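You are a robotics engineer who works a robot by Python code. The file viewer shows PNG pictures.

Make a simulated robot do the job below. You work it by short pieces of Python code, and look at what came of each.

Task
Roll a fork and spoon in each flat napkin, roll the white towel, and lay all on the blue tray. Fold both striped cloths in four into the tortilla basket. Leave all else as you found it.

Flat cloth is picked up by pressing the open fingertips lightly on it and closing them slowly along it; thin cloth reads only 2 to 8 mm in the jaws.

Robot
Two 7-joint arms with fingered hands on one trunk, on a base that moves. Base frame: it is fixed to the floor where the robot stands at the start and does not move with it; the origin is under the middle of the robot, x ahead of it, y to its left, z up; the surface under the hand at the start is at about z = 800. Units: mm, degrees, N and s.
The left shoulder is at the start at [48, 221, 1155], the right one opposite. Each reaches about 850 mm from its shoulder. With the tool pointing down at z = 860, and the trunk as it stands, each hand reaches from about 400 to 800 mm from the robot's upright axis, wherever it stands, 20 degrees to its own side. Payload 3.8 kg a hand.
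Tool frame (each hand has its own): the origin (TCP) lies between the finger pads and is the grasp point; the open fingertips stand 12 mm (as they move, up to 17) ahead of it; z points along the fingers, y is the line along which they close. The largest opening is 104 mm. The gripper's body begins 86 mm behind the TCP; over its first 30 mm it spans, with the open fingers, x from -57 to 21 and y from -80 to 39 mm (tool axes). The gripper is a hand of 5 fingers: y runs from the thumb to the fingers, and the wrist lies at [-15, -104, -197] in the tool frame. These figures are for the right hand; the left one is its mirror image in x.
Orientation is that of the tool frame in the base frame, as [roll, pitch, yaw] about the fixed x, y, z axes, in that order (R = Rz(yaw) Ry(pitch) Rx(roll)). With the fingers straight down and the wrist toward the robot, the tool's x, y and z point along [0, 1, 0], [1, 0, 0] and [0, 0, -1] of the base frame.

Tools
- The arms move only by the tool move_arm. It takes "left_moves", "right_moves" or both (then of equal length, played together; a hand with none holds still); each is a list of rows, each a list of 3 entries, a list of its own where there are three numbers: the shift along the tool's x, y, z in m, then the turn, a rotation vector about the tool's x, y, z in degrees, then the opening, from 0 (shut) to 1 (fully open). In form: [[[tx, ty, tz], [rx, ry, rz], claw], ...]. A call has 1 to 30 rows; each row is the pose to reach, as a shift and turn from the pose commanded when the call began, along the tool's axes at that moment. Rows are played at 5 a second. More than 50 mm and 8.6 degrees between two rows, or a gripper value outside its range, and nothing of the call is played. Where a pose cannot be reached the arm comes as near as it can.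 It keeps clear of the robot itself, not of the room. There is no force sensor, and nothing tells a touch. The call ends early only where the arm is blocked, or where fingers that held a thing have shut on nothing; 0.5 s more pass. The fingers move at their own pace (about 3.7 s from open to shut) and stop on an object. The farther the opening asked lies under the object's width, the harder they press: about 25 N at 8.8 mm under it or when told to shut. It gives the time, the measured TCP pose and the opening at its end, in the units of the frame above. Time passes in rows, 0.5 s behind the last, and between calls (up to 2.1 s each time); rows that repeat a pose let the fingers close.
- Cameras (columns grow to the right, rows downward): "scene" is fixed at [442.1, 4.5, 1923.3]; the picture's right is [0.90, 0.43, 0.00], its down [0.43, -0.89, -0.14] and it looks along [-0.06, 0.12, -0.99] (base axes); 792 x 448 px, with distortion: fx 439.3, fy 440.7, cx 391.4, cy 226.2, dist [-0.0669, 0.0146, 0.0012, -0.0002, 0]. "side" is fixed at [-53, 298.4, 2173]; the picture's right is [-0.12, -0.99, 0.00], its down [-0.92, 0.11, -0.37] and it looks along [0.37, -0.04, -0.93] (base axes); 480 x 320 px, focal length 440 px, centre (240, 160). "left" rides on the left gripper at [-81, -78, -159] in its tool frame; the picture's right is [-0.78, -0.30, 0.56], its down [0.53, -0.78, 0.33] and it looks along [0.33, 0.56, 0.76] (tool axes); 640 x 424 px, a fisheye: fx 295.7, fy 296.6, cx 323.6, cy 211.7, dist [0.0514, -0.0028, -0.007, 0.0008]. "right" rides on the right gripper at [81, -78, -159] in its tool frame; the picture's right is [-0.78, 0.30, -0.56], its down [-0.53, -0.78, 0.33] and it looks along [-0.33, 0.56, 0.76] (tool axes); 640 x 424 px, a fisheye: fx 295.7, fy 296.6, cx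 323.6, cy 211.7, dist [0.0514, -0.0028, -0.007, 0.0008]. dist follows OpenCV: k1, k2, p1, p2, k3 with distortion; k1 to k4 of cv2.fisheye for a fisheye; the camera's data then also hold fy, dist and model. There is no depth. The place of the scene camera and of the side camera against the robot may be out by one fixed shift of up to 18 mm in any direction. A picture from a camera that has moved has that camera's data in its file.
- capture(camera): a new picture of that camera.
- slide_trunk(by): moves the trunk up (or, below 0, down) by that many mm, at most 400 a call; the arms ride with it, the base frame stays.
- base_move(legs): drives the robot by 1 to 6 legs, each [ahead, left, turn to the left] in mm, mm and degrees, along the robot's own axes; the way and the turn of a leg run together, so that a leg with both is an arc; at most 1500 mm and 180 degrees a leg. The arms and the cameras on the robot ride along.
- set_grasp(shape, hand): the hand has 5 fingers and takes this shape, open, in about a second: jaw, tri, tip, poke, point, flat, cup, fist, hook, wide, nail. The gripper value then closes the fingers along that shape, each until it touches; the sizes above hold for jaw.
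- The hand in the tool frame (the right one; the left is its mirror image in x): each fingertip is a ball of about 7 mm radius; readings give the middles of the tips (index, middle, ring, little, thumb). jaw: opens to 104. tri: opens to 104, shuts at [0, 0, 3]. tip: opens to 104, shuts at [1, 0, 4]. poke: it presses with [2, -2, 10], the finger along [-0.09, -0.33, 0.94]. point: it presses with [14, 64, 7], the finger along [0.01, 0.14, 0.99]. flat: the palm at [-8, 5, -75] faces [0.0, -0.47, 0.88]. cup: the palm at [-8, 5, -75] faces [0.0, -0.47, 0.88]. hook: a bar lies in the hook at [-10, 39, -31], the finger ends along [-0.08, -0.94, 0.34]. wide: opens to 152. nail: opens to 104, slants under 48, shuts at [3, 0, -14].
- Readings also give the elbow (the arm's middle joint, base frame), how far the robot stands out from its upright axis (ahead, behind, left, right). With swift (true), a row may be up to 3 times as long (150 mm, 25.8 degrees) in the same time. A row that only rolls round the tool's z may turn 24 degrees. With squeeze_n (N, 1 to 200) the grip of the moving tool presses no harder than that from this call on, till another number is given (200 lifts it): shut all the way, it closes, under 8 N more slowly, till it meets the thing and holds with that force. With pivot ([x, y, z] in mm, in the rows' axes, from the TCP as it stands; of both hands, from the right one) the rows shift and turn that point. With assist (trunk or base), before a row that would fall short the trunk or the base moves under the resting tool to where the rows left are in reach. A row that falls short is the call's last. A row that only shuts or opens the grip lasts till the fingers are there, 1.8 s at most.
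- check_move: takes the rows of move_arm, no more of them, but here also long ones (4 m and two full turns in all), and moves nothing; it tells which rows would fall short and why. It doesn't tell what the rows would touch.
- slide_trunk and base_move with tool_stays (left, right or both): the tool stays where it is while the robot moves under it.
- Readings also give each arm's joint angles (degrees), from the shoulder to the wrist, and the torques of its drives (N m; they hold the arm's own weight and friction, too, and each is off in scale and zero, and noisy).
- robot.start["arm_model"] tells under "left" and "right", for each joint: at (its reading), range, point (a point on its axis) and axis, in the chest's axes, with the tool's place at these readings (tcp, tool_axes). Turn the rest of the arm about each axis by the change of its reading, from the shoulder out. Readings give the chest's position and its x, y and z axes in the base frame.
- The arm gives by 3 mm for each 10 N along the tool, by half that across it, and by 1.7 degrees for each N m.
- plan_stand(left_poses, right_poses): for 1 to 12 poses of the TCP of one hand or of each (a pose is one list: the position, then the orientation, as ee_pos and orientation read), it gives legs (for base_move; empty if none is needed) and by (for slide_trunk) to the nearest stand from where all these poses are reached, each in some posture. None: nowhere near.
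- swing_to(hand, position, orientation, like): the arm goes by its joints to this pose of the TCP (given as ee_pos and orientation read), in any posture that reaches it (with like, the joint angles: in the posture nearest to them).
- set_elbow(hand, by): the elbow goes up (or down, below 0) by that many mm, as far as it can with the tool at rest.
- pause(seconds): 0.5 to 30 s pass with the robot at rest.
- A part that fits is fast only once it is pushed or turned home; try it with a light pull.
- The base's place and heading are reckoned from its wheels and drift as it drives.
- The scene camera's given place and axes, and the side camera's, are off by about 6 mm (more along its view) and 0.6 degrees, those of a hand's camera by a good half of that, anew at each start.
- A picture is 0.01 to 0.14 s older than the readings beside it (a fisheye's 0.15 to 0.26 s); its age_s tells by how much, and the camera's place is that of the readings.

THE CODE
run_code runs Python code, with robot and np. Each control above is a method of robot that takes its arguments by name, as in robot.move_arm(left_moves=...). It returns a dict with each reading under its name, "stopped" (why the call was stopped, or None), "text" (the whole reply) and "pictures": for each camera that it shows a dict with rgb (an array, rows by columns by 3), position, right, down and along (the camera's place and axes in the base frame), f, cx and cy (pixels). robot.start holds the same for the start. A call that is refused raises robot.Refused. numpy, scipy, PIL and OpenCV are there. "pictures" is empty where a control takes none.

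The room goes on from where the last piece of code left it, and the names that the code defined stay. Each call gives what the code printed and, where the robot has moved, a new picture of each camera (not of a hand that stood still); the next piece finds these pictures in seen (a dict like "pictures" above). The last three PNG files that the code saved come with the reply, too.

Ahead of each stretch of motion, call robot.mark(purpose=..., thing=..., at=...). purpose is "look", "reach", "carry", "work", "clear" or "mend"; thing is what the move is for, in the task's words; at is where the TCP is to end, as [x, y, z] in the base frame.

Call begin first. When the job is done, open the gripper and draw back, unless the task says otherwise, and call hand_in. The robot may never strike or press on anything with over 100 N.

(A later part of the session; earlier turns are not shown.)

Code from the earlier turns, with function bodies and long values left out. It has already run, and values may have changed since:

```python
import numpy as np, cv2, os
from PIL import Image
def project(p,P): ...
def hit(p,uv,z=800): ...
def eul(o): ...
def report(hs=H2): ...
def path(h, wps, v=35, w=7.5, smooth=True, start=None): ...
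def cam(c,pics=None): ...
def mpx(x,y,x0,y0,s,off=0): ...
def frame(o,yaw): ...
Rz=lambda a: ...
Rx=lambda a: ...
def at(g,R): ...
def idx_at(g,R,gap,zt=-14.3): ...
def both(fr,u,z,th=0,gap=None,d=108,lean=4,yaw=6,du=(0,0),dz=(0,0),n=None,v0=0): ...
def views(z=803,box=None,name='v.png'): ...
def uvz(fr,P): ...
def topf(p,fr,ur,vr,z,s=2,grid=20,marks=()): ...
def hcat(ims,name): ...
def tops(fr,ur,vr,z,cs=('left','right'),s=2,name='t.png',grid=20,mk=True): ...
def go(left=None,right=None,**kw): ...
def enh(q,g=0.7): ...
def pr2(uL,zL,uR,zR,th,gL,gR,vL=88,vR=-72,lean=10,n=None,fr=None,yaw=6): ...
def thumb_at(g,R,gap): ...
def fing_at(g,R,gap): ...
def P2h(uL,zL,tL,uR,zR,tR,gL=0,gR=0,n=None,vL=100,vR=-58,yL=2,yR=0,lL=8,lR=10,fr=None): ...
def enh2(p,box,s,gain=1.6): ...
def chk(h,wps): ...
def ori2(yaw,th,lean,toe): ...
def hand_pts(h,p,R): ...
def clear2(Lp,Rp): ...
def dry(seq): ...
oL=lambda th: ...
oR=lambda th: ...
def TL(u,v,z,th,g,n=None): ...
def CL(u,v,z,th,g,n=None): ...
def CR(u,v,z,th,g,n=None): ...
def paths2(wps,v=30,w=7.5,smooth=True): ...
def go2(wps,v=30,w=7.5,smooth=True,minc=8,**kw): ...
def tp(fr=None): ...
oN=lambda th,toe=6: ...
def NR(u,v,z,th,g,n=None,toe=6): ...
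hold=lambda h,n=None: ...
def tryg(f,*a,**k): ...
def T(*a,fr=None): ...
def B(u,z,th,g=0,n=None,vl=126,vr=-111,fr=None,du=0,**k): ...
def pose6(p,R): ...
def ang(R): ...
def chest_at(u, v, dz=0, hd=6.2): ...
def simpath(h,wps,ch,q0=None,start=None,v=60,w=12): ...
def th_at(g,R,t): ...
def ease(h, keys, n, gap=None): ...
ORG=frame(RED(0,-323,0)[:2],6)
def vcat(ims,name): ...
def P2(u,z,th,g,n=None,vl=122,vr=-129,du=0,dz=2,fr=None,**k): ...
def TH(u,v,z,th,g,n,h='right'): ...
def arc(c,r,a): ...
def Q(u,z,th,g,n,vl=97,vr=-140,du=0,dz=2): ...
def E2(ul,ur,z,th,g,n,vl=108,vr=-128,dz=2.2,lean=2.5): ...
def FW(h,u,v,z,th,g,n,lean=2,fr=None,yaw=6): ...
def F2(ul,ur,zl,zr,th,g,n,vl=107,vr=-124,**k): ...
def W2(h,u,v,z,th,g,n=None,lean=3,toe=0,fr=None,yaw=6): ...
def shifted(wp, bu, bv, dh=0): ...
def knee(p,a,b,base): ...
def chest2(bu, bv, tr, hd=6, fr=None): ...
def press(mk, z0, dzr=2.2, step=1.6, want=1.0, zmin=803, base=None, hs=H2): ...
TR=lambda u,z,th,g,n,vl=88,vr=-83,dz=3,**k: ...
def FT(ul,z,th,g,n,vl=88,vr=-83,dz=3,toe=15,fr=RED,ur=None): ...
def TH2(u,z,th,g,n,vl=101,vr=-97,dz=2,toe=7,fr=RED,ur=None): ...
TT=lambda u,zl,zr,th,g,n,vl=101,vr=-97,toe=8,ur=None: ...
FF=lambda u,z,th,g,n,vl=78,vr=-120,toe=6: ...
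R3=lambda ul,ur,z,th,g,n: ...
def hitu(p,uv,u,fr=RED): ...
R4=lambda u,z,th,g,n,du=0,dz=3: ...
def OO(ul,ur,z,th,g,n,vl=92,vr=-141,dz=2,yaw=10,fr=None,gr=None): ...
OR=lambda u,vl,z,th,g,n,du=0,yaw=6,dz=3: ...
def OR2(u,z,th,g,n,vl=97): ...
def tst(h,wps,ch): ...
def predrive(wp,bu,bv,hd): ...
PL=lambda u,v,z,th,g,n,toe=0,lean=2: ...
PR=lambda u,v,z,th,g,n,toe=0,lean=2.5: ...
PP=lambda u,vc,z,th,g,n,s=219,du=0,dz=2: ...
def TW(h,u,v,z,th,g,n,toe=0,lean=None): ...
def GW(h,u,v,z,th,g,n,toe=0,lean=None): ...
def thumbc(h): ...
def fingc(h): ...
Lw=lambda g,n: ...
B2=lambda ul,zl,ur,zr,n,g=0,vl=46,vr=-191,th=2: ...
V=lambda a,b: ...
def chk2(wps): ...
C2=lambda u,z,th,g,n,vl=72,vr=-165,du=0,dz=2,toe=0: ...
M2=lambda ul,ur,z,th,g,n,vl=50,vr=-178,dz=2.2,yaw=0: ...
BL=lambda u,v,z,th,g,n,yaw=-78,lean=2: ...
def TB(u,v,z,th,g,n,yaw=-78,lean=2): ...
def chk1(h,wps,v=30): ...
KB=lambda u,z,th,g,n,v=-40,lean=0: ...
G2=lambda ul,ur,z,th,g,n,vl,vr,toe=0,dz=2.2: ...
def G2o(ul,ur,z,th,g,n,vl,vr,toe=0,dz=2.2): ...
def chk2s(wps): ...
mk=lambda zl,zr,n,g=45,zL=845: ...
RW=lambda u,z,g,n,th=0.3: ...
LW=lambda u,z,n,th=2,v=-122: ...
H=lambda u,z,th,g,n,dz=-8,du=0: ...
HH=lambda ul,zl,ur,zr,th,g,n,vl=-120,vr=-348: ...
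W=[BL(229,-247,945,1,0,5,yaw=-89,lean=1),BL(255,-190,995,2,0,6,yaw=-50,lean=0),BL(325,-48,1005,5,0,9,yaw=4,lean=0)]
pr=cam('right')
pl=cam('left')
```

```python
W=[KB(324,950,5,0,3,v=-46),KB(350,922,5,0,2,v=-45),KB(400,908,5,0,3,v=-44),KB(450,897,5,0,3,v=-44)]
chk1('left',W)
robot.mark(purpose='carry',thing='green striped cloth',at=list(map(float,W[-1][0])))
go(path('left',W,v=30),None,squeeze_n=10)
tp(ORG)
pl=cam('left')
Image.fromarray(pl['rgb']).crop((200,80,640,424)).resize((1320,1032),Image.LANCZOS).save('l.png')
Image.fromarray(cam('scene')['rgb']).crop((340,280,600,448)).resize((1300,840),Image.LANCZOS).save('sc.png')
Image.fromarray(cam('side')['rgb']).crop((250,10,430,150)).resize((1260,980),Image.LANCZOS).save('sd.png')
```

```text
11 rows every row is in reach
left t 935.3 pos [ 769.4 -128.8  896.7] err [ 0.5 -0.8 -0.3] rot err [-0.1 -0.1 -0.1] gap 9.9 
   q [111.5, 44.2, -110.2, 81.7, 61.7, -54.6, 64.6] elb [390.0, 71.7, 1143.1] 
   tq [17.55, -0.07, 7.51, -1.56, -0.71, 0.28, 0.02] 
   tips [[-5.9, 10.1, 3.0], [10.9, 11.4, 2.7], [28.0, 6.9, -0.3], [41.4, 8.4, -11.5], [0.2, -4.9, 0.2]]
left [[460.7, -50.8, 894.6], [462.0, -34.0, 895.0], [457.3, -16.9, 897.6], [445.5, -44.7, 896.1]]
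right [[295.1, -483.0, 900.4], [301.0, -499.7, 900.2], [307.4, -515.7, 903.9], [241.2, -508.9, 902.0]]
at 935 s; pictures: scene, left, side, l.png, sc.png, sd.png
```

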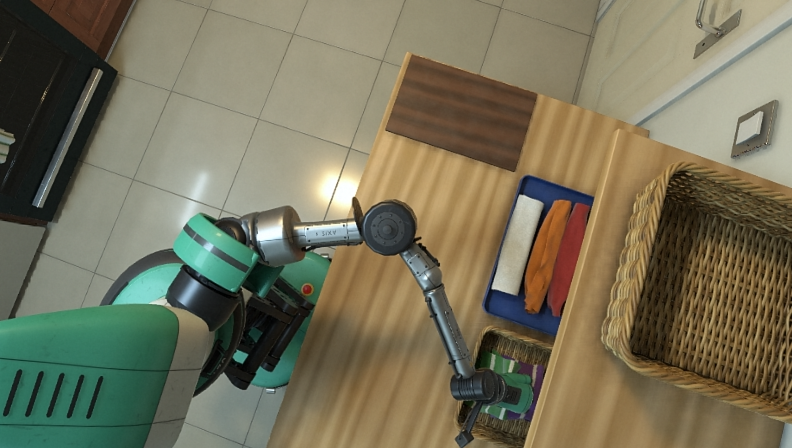

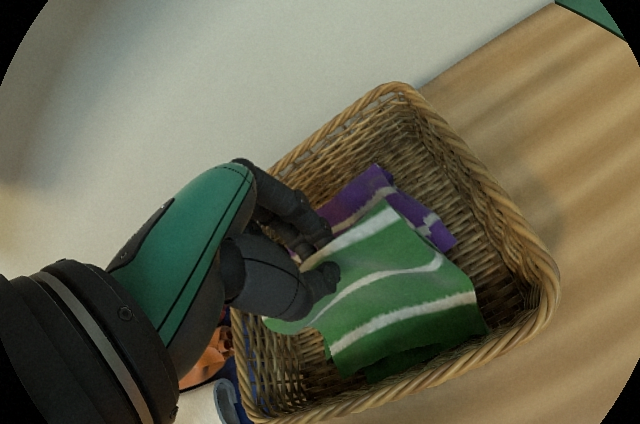

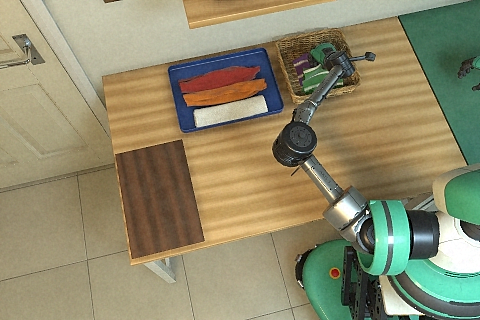

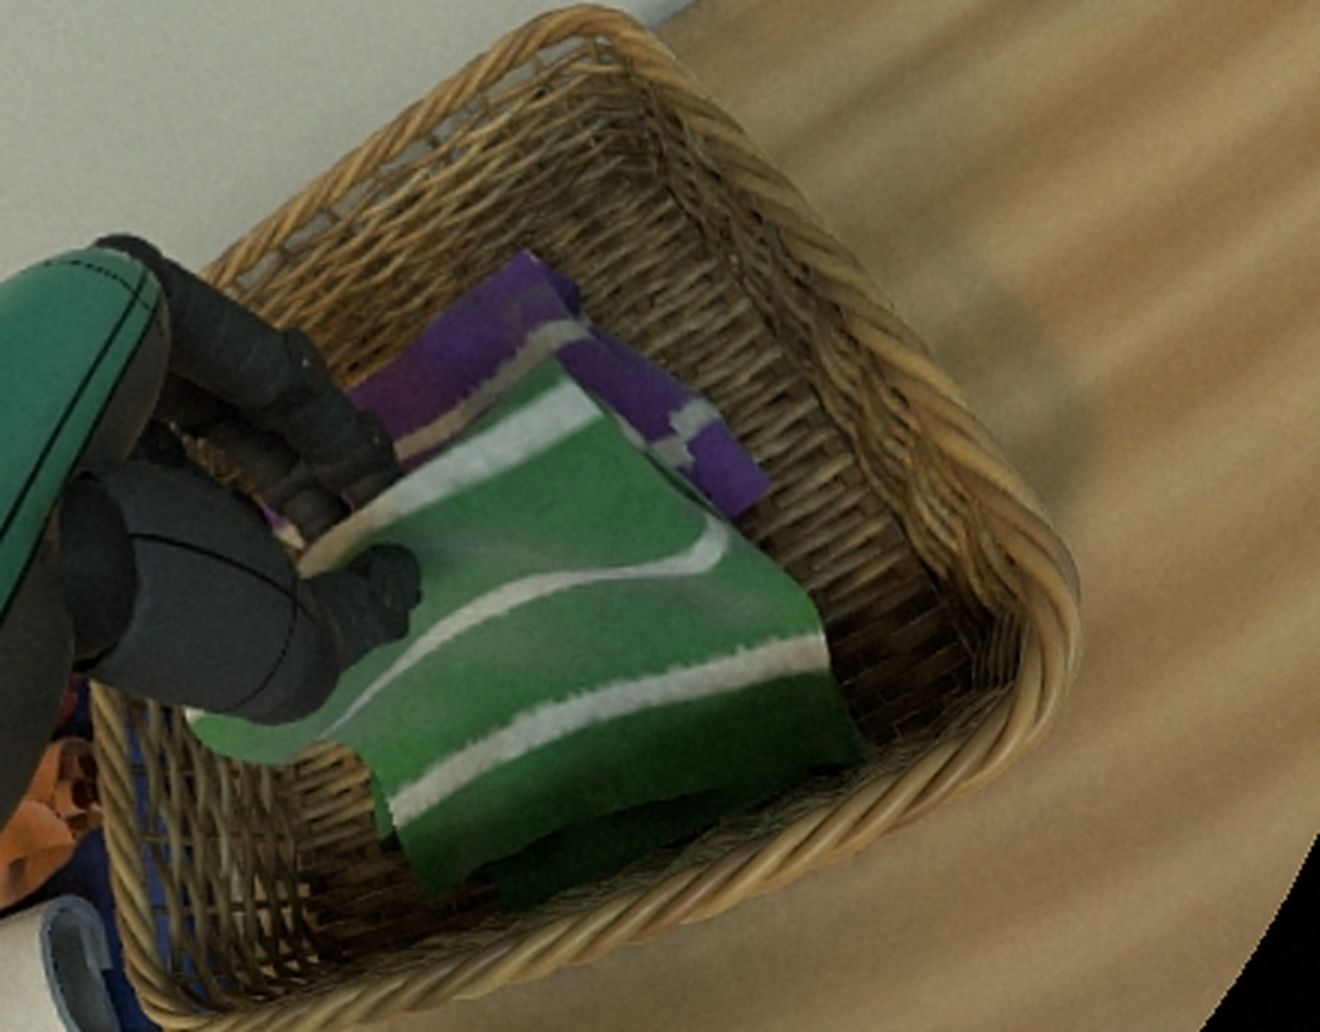

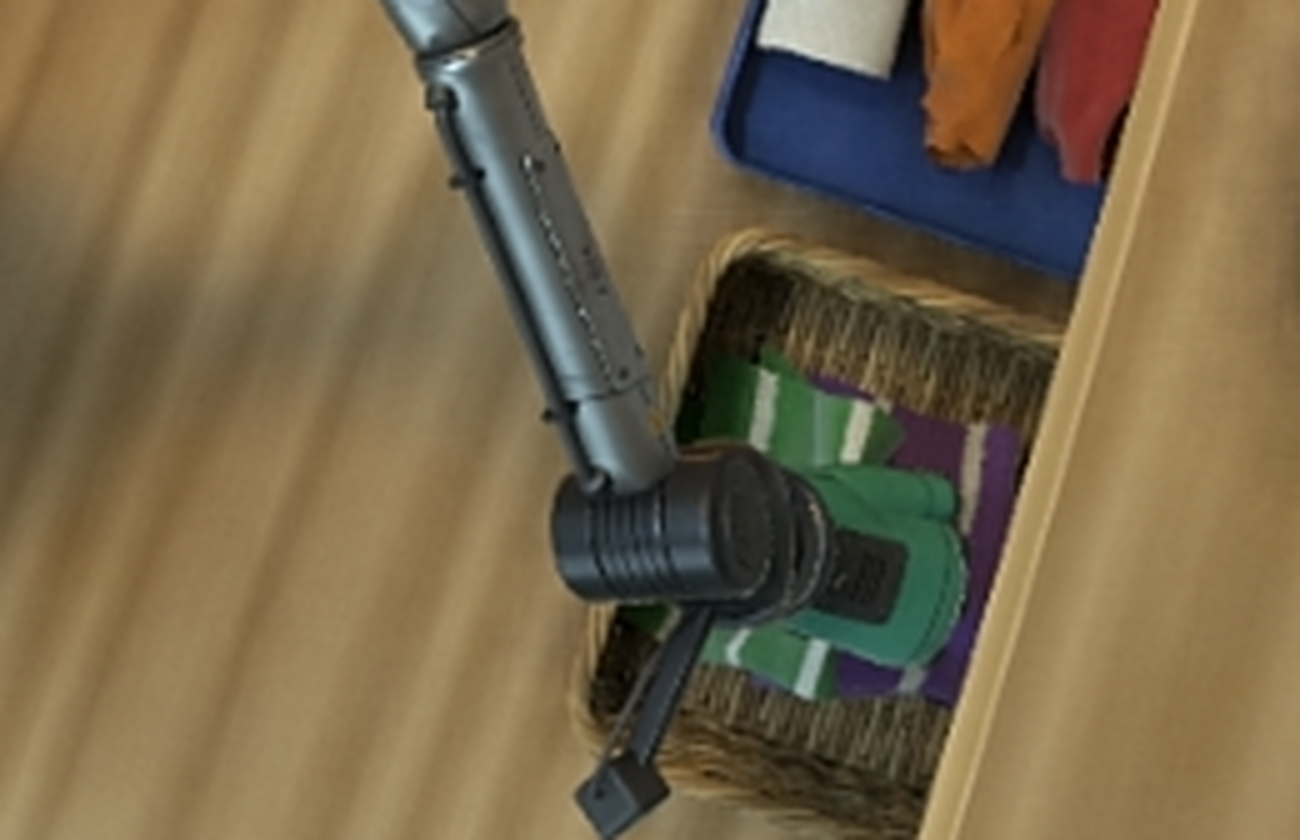

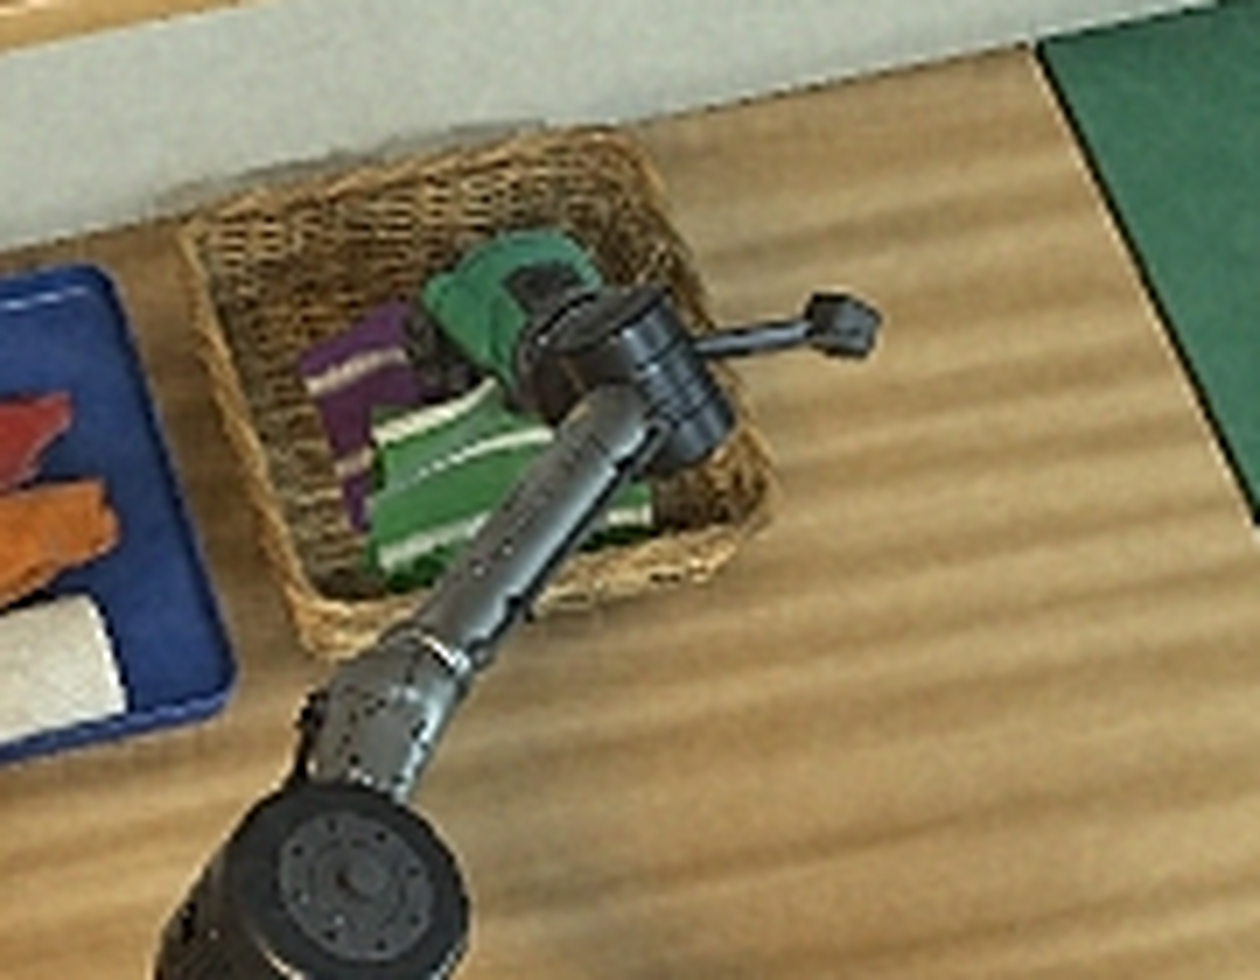

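```python
W=[KB(490,876,5,0,3,v=-44),KB(522,852,5,0,3,v=-44)]
robot.mark(purpose='carry',thing='green striped cloth',at=list(map(float,W[-1][0])))
go(path('left',W,v=30),None,squeeze_n=10)
tp(ORG)
pl=cam('left')
Image.fromarray(pl['rgb']).crop((200,80,640,424)).resize((1320,1032),Image.LANCZOS).save('l.png')
hcat([topf(pl,ORG,(360,620),(-170,100),820,3,20)],'t.png')
Image.fromarray(cam('side')['rgb']).crop((250,10,430,150)).resize((1260,980),Image.LANCZOS).save('sd.png')
```

```text
left t 937.0 pos [ 840.5 -120.4  851.3] err [-0.   0.  -0.7] rot err [-0.2  0.1 -0.1] gap 9.9 
   q [101.7, 30.4, -108.1, 52.2, 70.0, -44.8, 50.3] elb [421.0, 7.1, 1106.9] 
   tq [20.05, 0.87, 5.5, -1.89, -0.56, 0.53, 0.03] 
   tips [[-5.9, 10.1, 3.0], [10.9, 11.4, 2.7], [28.0, 6.9, -0.3], [41.4, 8.4, -11.5], [0.2, -4.9, 0.2]]
left [[532.3, -49.9, 849.2], [533.6, -33.1, 849.5], [528.9, -16.0, 852.1], [517.1, -43.8, 850.7]]
right [[295.1, -483.0, 900.4], [301.0, -499.7, 900.2], [307.4, -515.7, 903.9], [241.2, -508.9, 902.0]]
at 937 s; pictures: scene, left, side, l.png, t.png, sd.png
```

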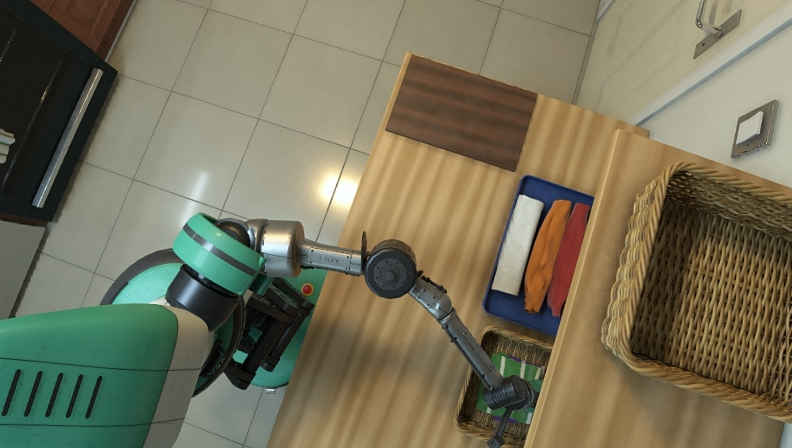

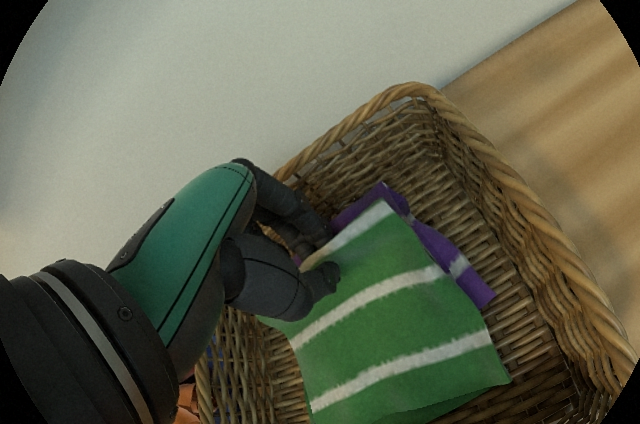

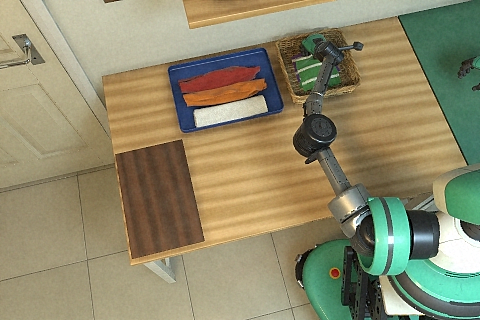

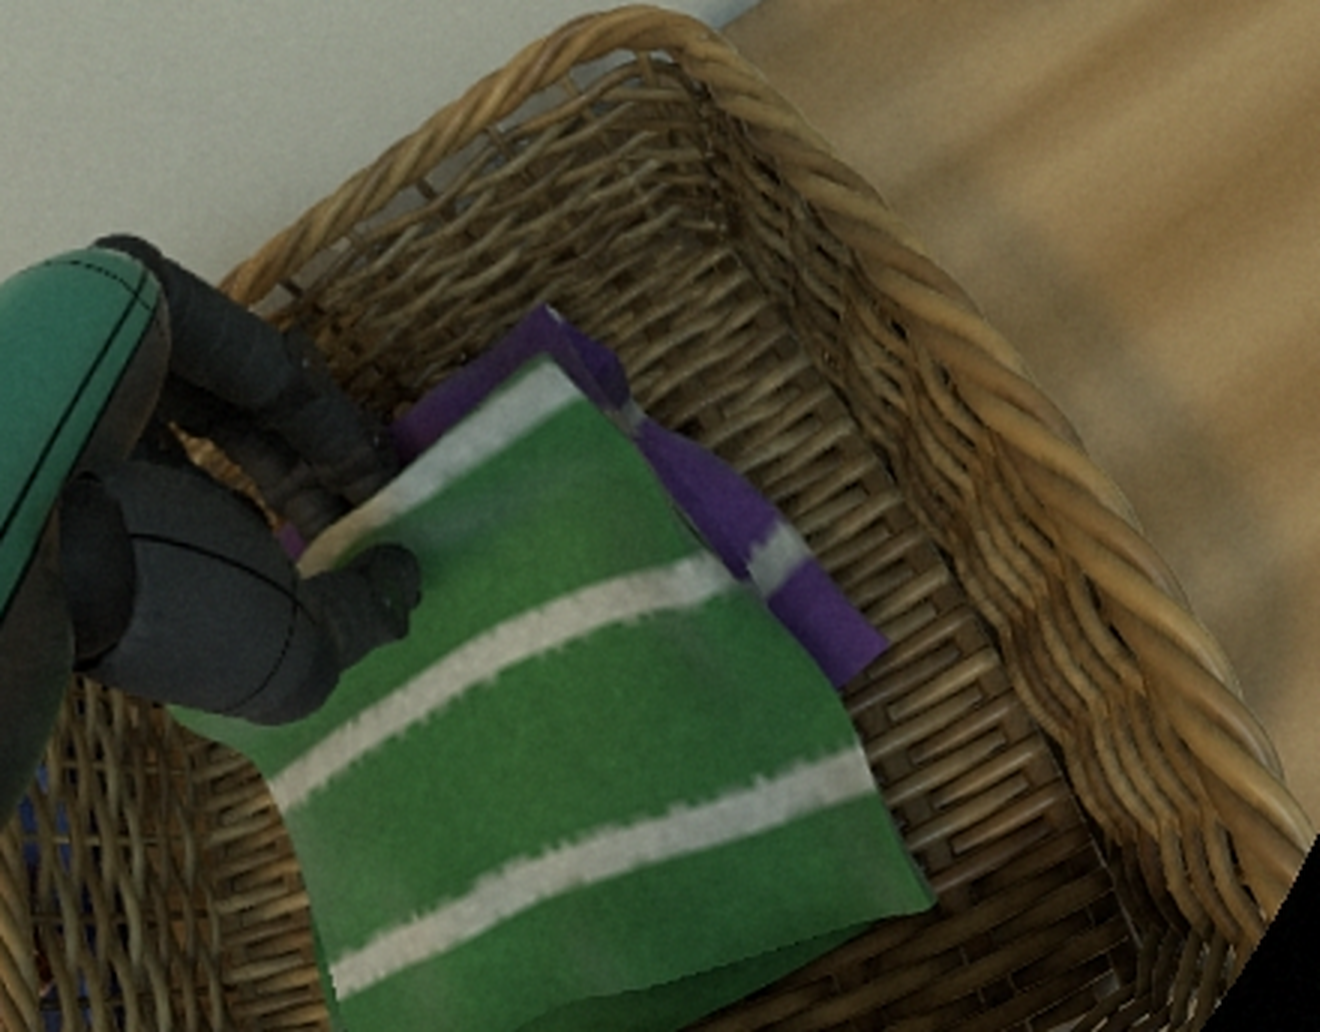

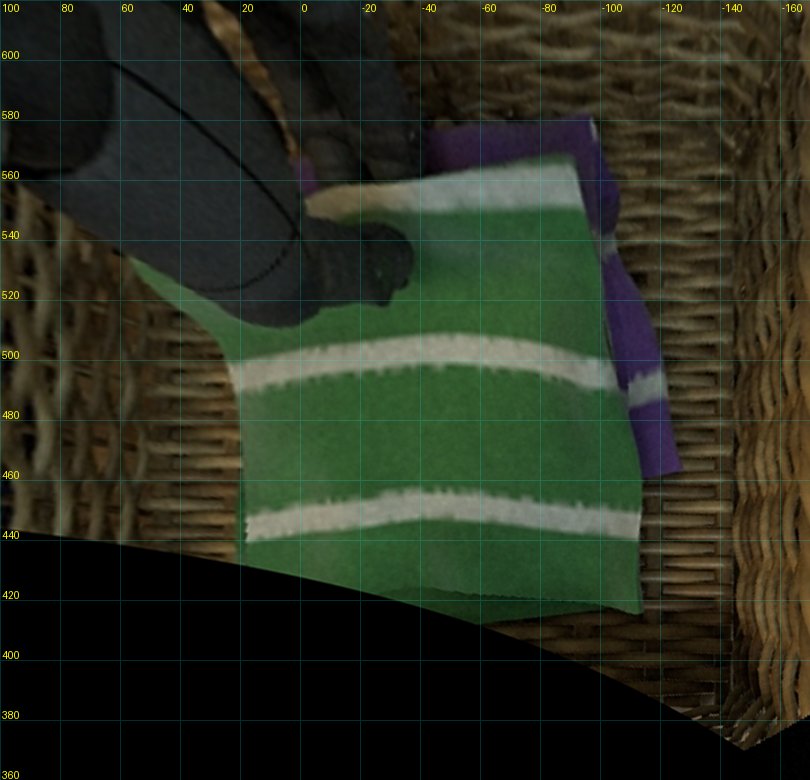

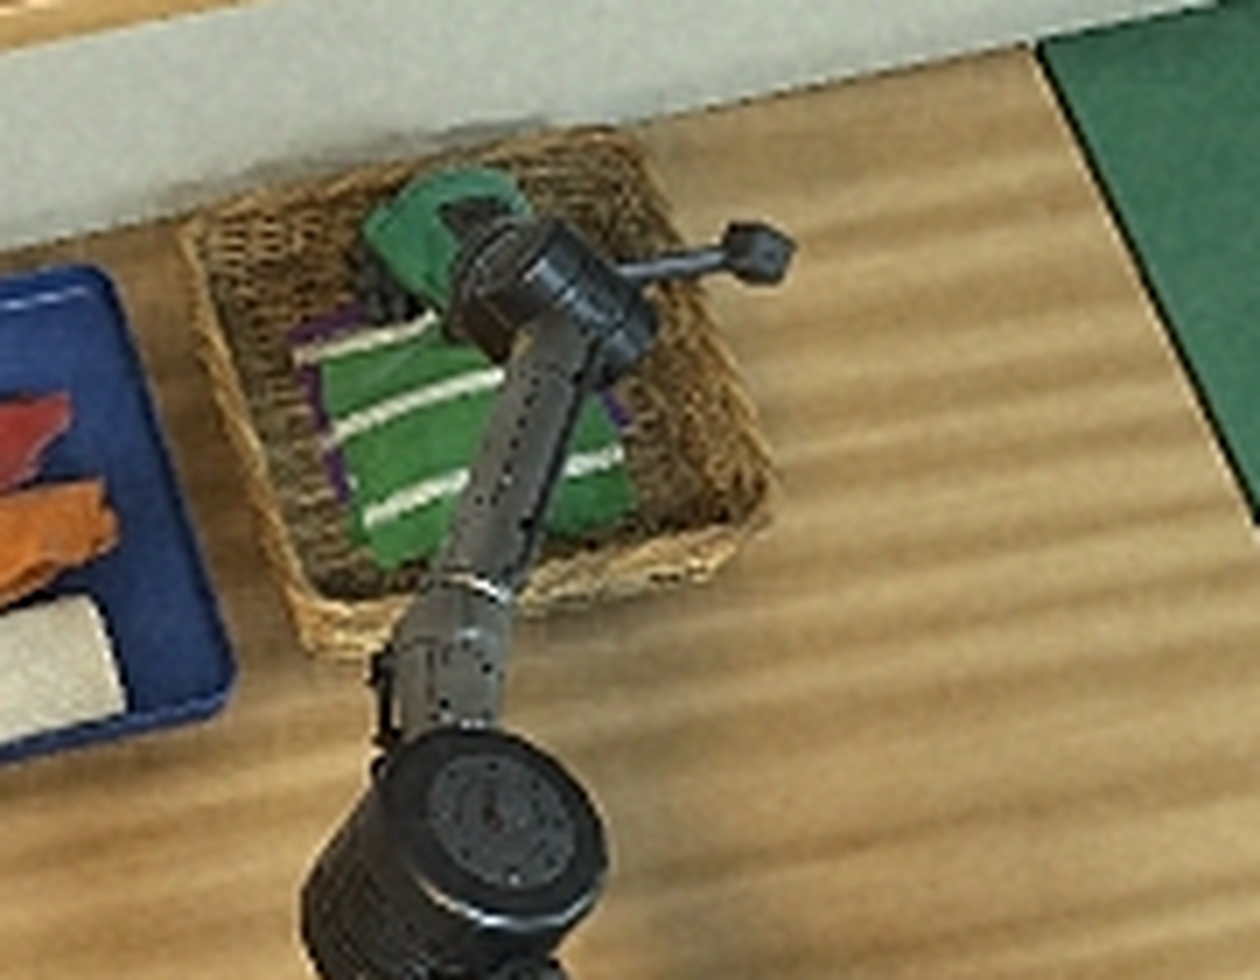

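```python
p0=dict(pl); p0['position']=np.array(pl['position'])-(np.array([840.5,-120.4,851.3])-np.array([769.4,-128.8,896.7]))
f=lambda x,y:(200+x/3-0.5,80+y/3-0.5)
for nm,a,b,z in [('far right top',(527,250),(546,304),828),('lower corner',(770,485),(887,647),812),('stripe lower',(705,400),(785,522),813),('rim corner',(585,8),(640,8),873)]:
    print(nm,uvz(ORG,hit(p0,f(*a),z)).round(1),uvz(ORG,hit(pl,f(*b),z)).round(1))
hcat([topf(cam('scene'),ORG,(360,620),(-170,100),820,3,20),topf(cam('side'),ORG,(360,620),(-170,100),820,3,20)],'t.png')
```

```text
far right top [564.6 -95.5 828. ] [574.5 -98.4 828. ]
lower corner [ 455.6 -122.2  812. ] [ 464.5 -126.7  812. ]
stripe lower [ 488.7 -118.7  813. ] [ 498.9 -120.8  813. ]
rim corner [ 593.7 -157.3  873. ] [ 592.3 -157.3  873. ]
at 937 s; pictures: t.png
```

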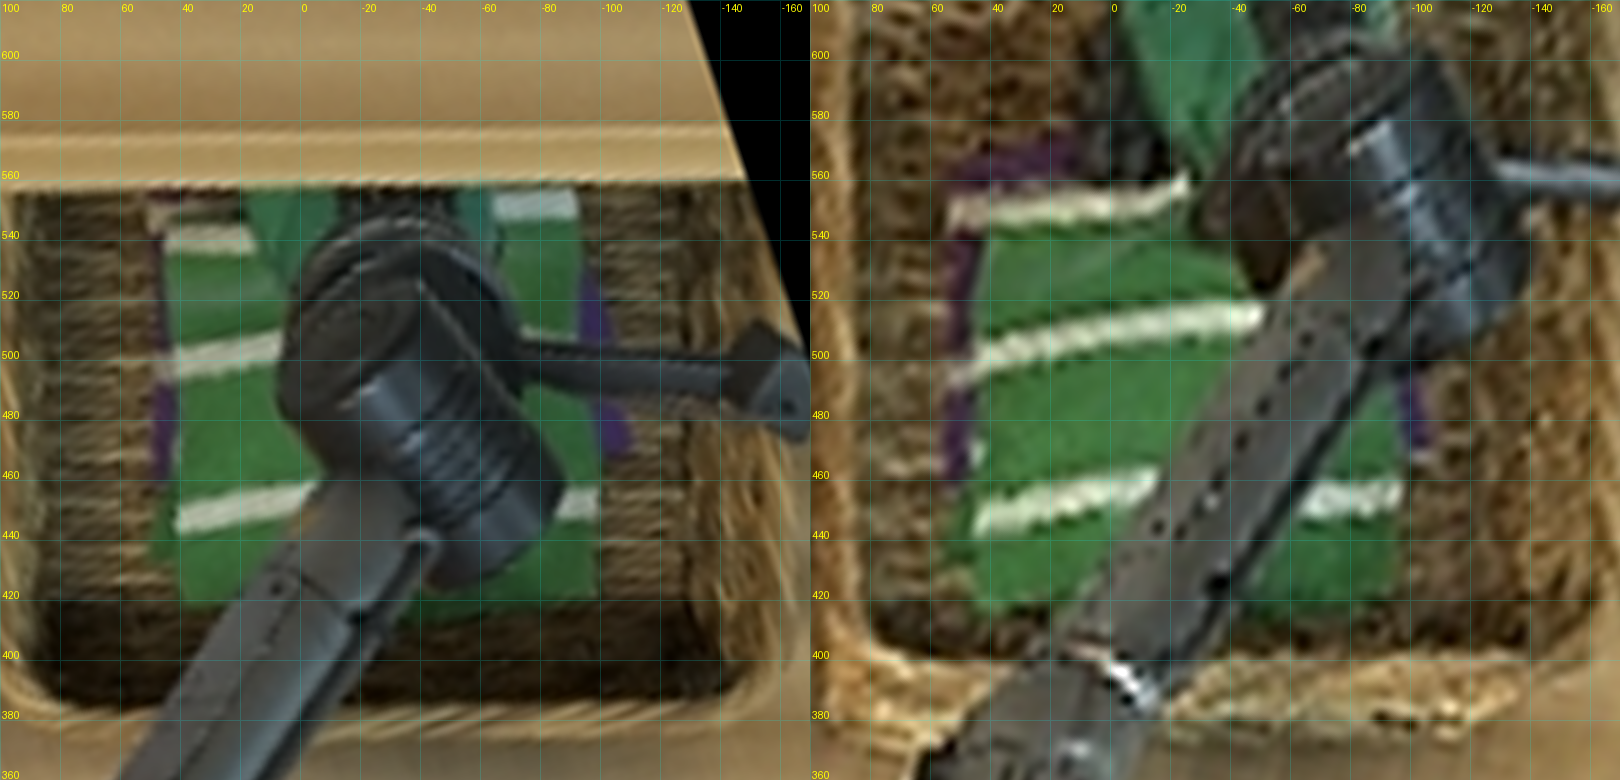

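```python
s=cam('scene'); print('purple near-left corner earlier',uvz(ORG,hit(s,(340+805/5-.5,280+378/5-.5),815)).round(0))
W=[KB(525,842,8,0,2,v=-44),KB(528,841,10,22,4,v=-44)]
robot.mark(purpose='carry',thing='green striped cloth',at=list(map(float,W[-1][0])))
go(path('left',W,v=30),None,squeeze_n=10,quiet=True)
W=[KB(541,844,13,26,3,v=-44),KB(538,874,12,30,2,v=-44),KB(480,940,6,36,4,v=-40)]
robot.mark(purpose='clear',thing='green striped cloth',at=list(map(float,W[-1][0])))
go(path('left',W,v=30),None,squeeze_n=10)
pl=cam('left')
Image.fromarray(pl['rgb']).crop((200,80,640,424)).resize((1320,1032),Image.LANCZOS).save('l.png')
hcat([topf(pl,ORG,(360,620),(-170,100),820,3,20)],'t.png')
Image.fromarray(cam('side')['rgb']).crop((250,10,430,150)).resize((1260,980),Image.LANCZOS).save('sd.png')
```

```text
purple near-left corner earlier [441.  41. 815.]
left t 940.8 pos [ 798.1 -121.1  939.5] err [-0.2 -0.3 -0.5] rot err [ 0.  -0.2 -0. ] gap 35.3 
   q [114.8, 40.8, -110.3, 73.5, 67.9, -54.4, 57.5] elb [395.8, 57.0, 1159.1] 
   tq [17.91, -1.22, 7.58, -2.38, -0.52, 0.28, -0.03] 
   tips [[-5.6, 25.0, 4.0], [10.7, 25.0, 3.9], [27.8, 24.6, 0.7], [41.9, 27.0, -11.4], [0.1, -25.8, 3.4]]
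at 941 s; pictures: scene, left, side, l.png, t.png, sd.png
```

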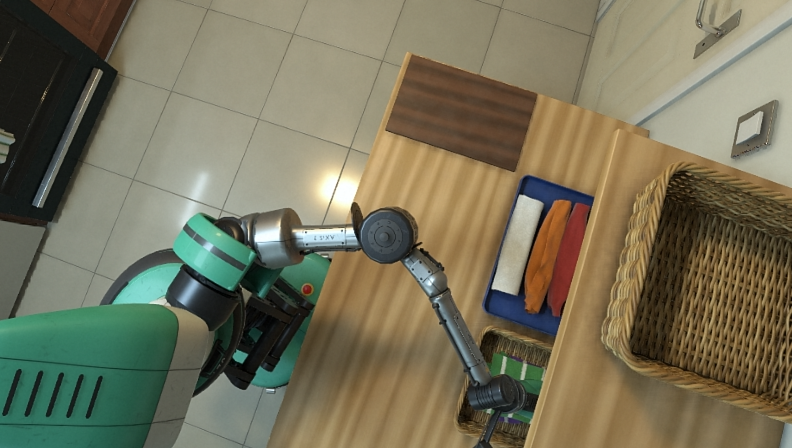

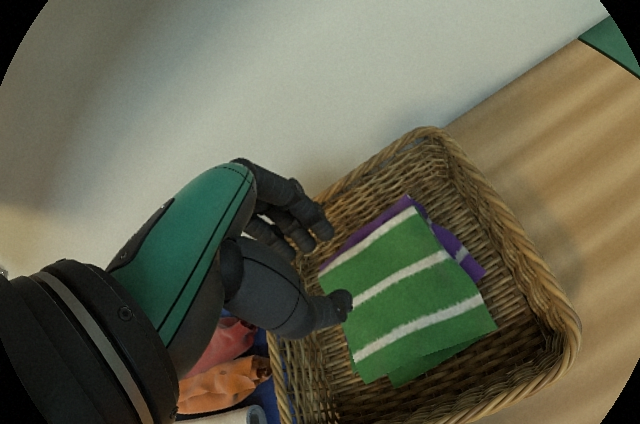

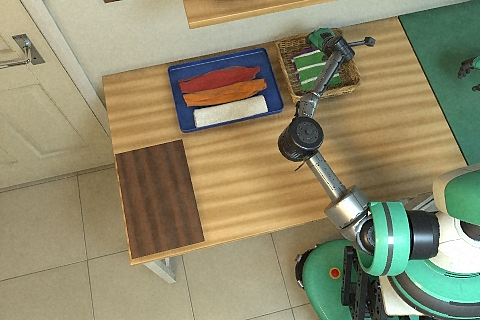

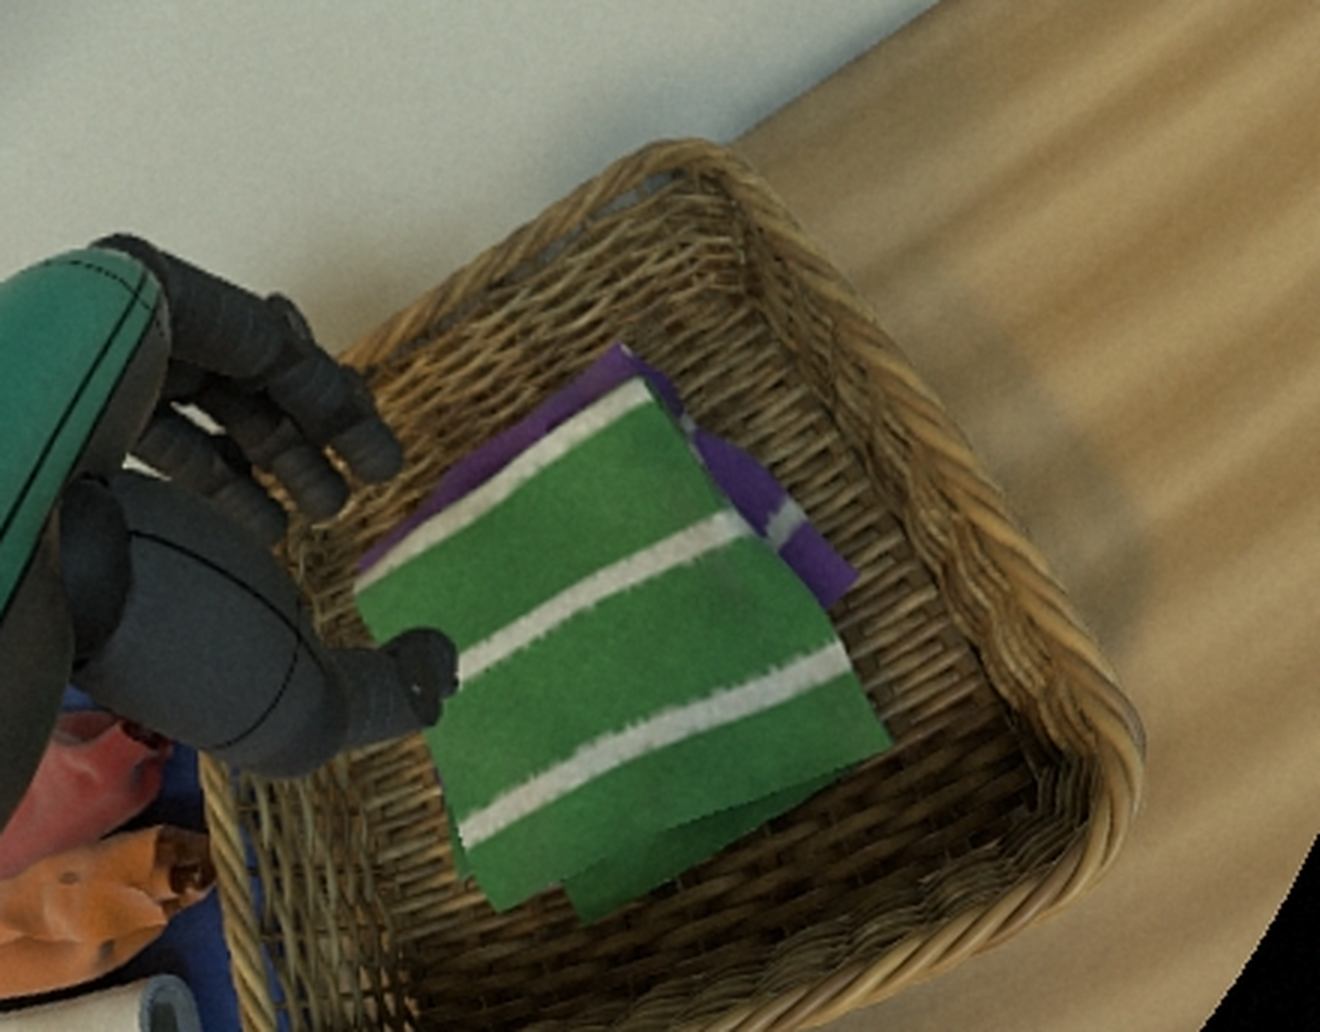

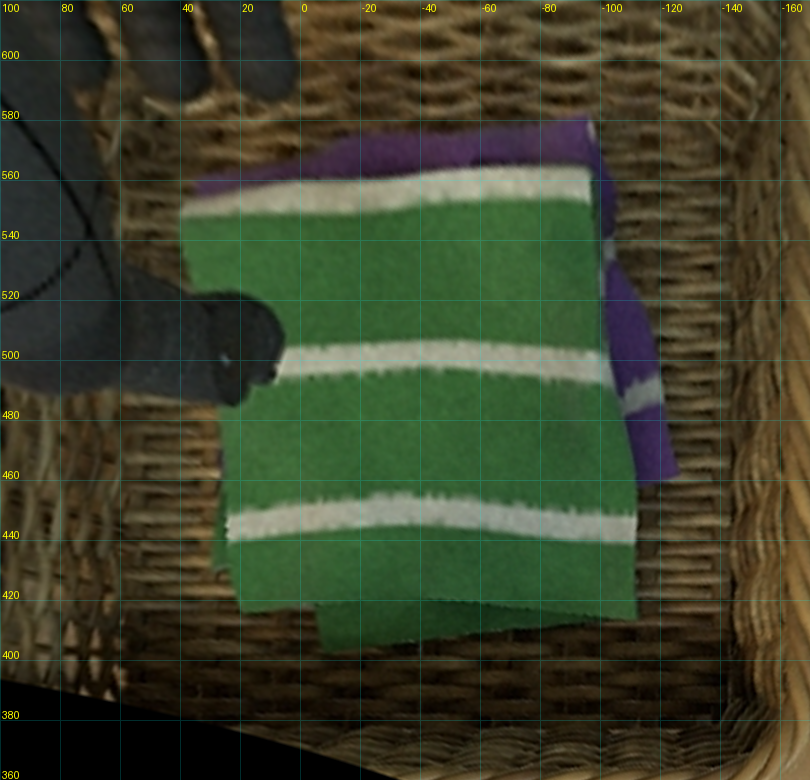

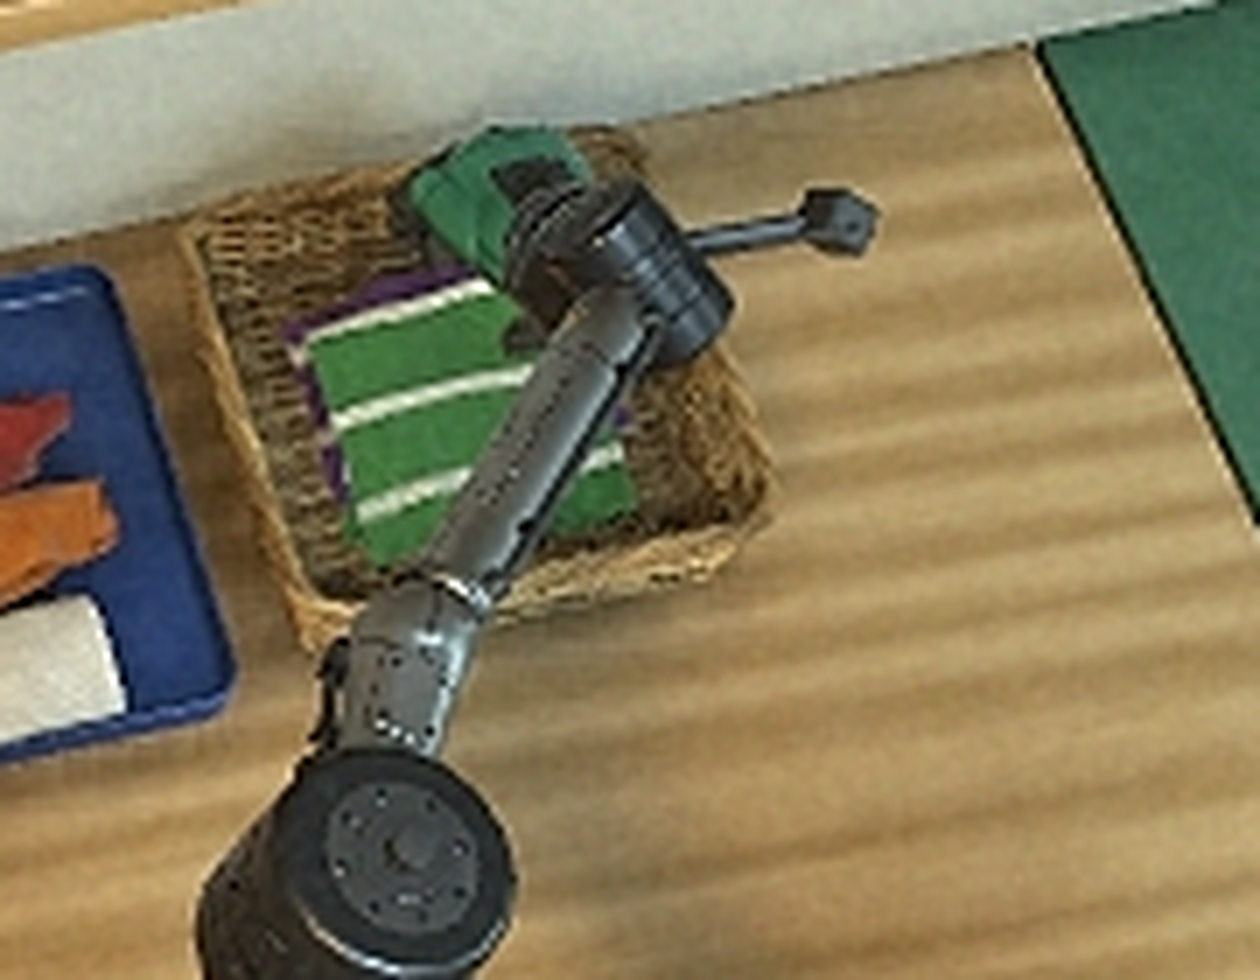

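```python
WL=[KB(250,985,10,100,10,v=60)]
WR=[PR(200,-480,975,12,100,10,toe=20)]
chk1('left',WL); chk1('right',WR)
robot.mark(purpose='clear',thing='tortilla basket',at=list(map(float,WL[-1][0])))
go(path('left',WL,v=30),path('right',WR,v=30))
pl=cam('left')
Image.fromarray(pl['rgb']).resize((1600,1060),Image.LANCZOS).save('l.png')
Image.fromarray(cam('scene')['rgb']).crop((340,130,640,448)).resize((1200,1272),Image.LANCZOS).save('sc.png')
Image.fromarray(cam('side')['rgb']).crop((150,10,400,160)).resize((1500,900),Image.LANCZOS).save('sd.png')
```

```text
10 rows every row is in reach
10 rows every row is in reach
left t 943.3 pos [560.  -46.2 983.8] err [ 0.9 -0.8 -1.2] rot err [-0.   0.1 -0. ] gap 95.0 
   q [126.7, 89.3, -105.7, 136.4, 56.2, -74.5, 64.5] elb [212.3, 205.1, 1116.9] 
   tq [7.78, -3.78, 6.97, -1.46, -0.73, 0.22, -0.05] 
   tips [[-6.6, 56.5, 2.5], [10.2, 57.3, 3.5], [28.1, 57.0, -0.9], [43.2, 56.4, -17.9], [-0.6, -57.6, 2.1]]
right t 943.3 pos [ 565.8 -587.8  974.2] err [-0.  -0.1 -0.8] rot err [ 0.1 -0.1 -0.2] gap 95.4 
   q [98.0, 74.9, -80.7, 114.4, 83.8, -48.7, 9.1] elb [149.0, -804.0, 1110.0] 
   tq [7.57, -0.21, 10.93, -1.64, -0.29, 0.35, 0.02] 
   tips [[6.3, 53.5, 3.8], [-12.8, 56.4, 3.9], [-28.4, 57.9, 0.2], [-43.2, 55.6, -18.3], [0.1, -57.5, 2.5]]
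at 943 s; pictures: scene, right, left, side, l.png, sc.png, sd.png
```

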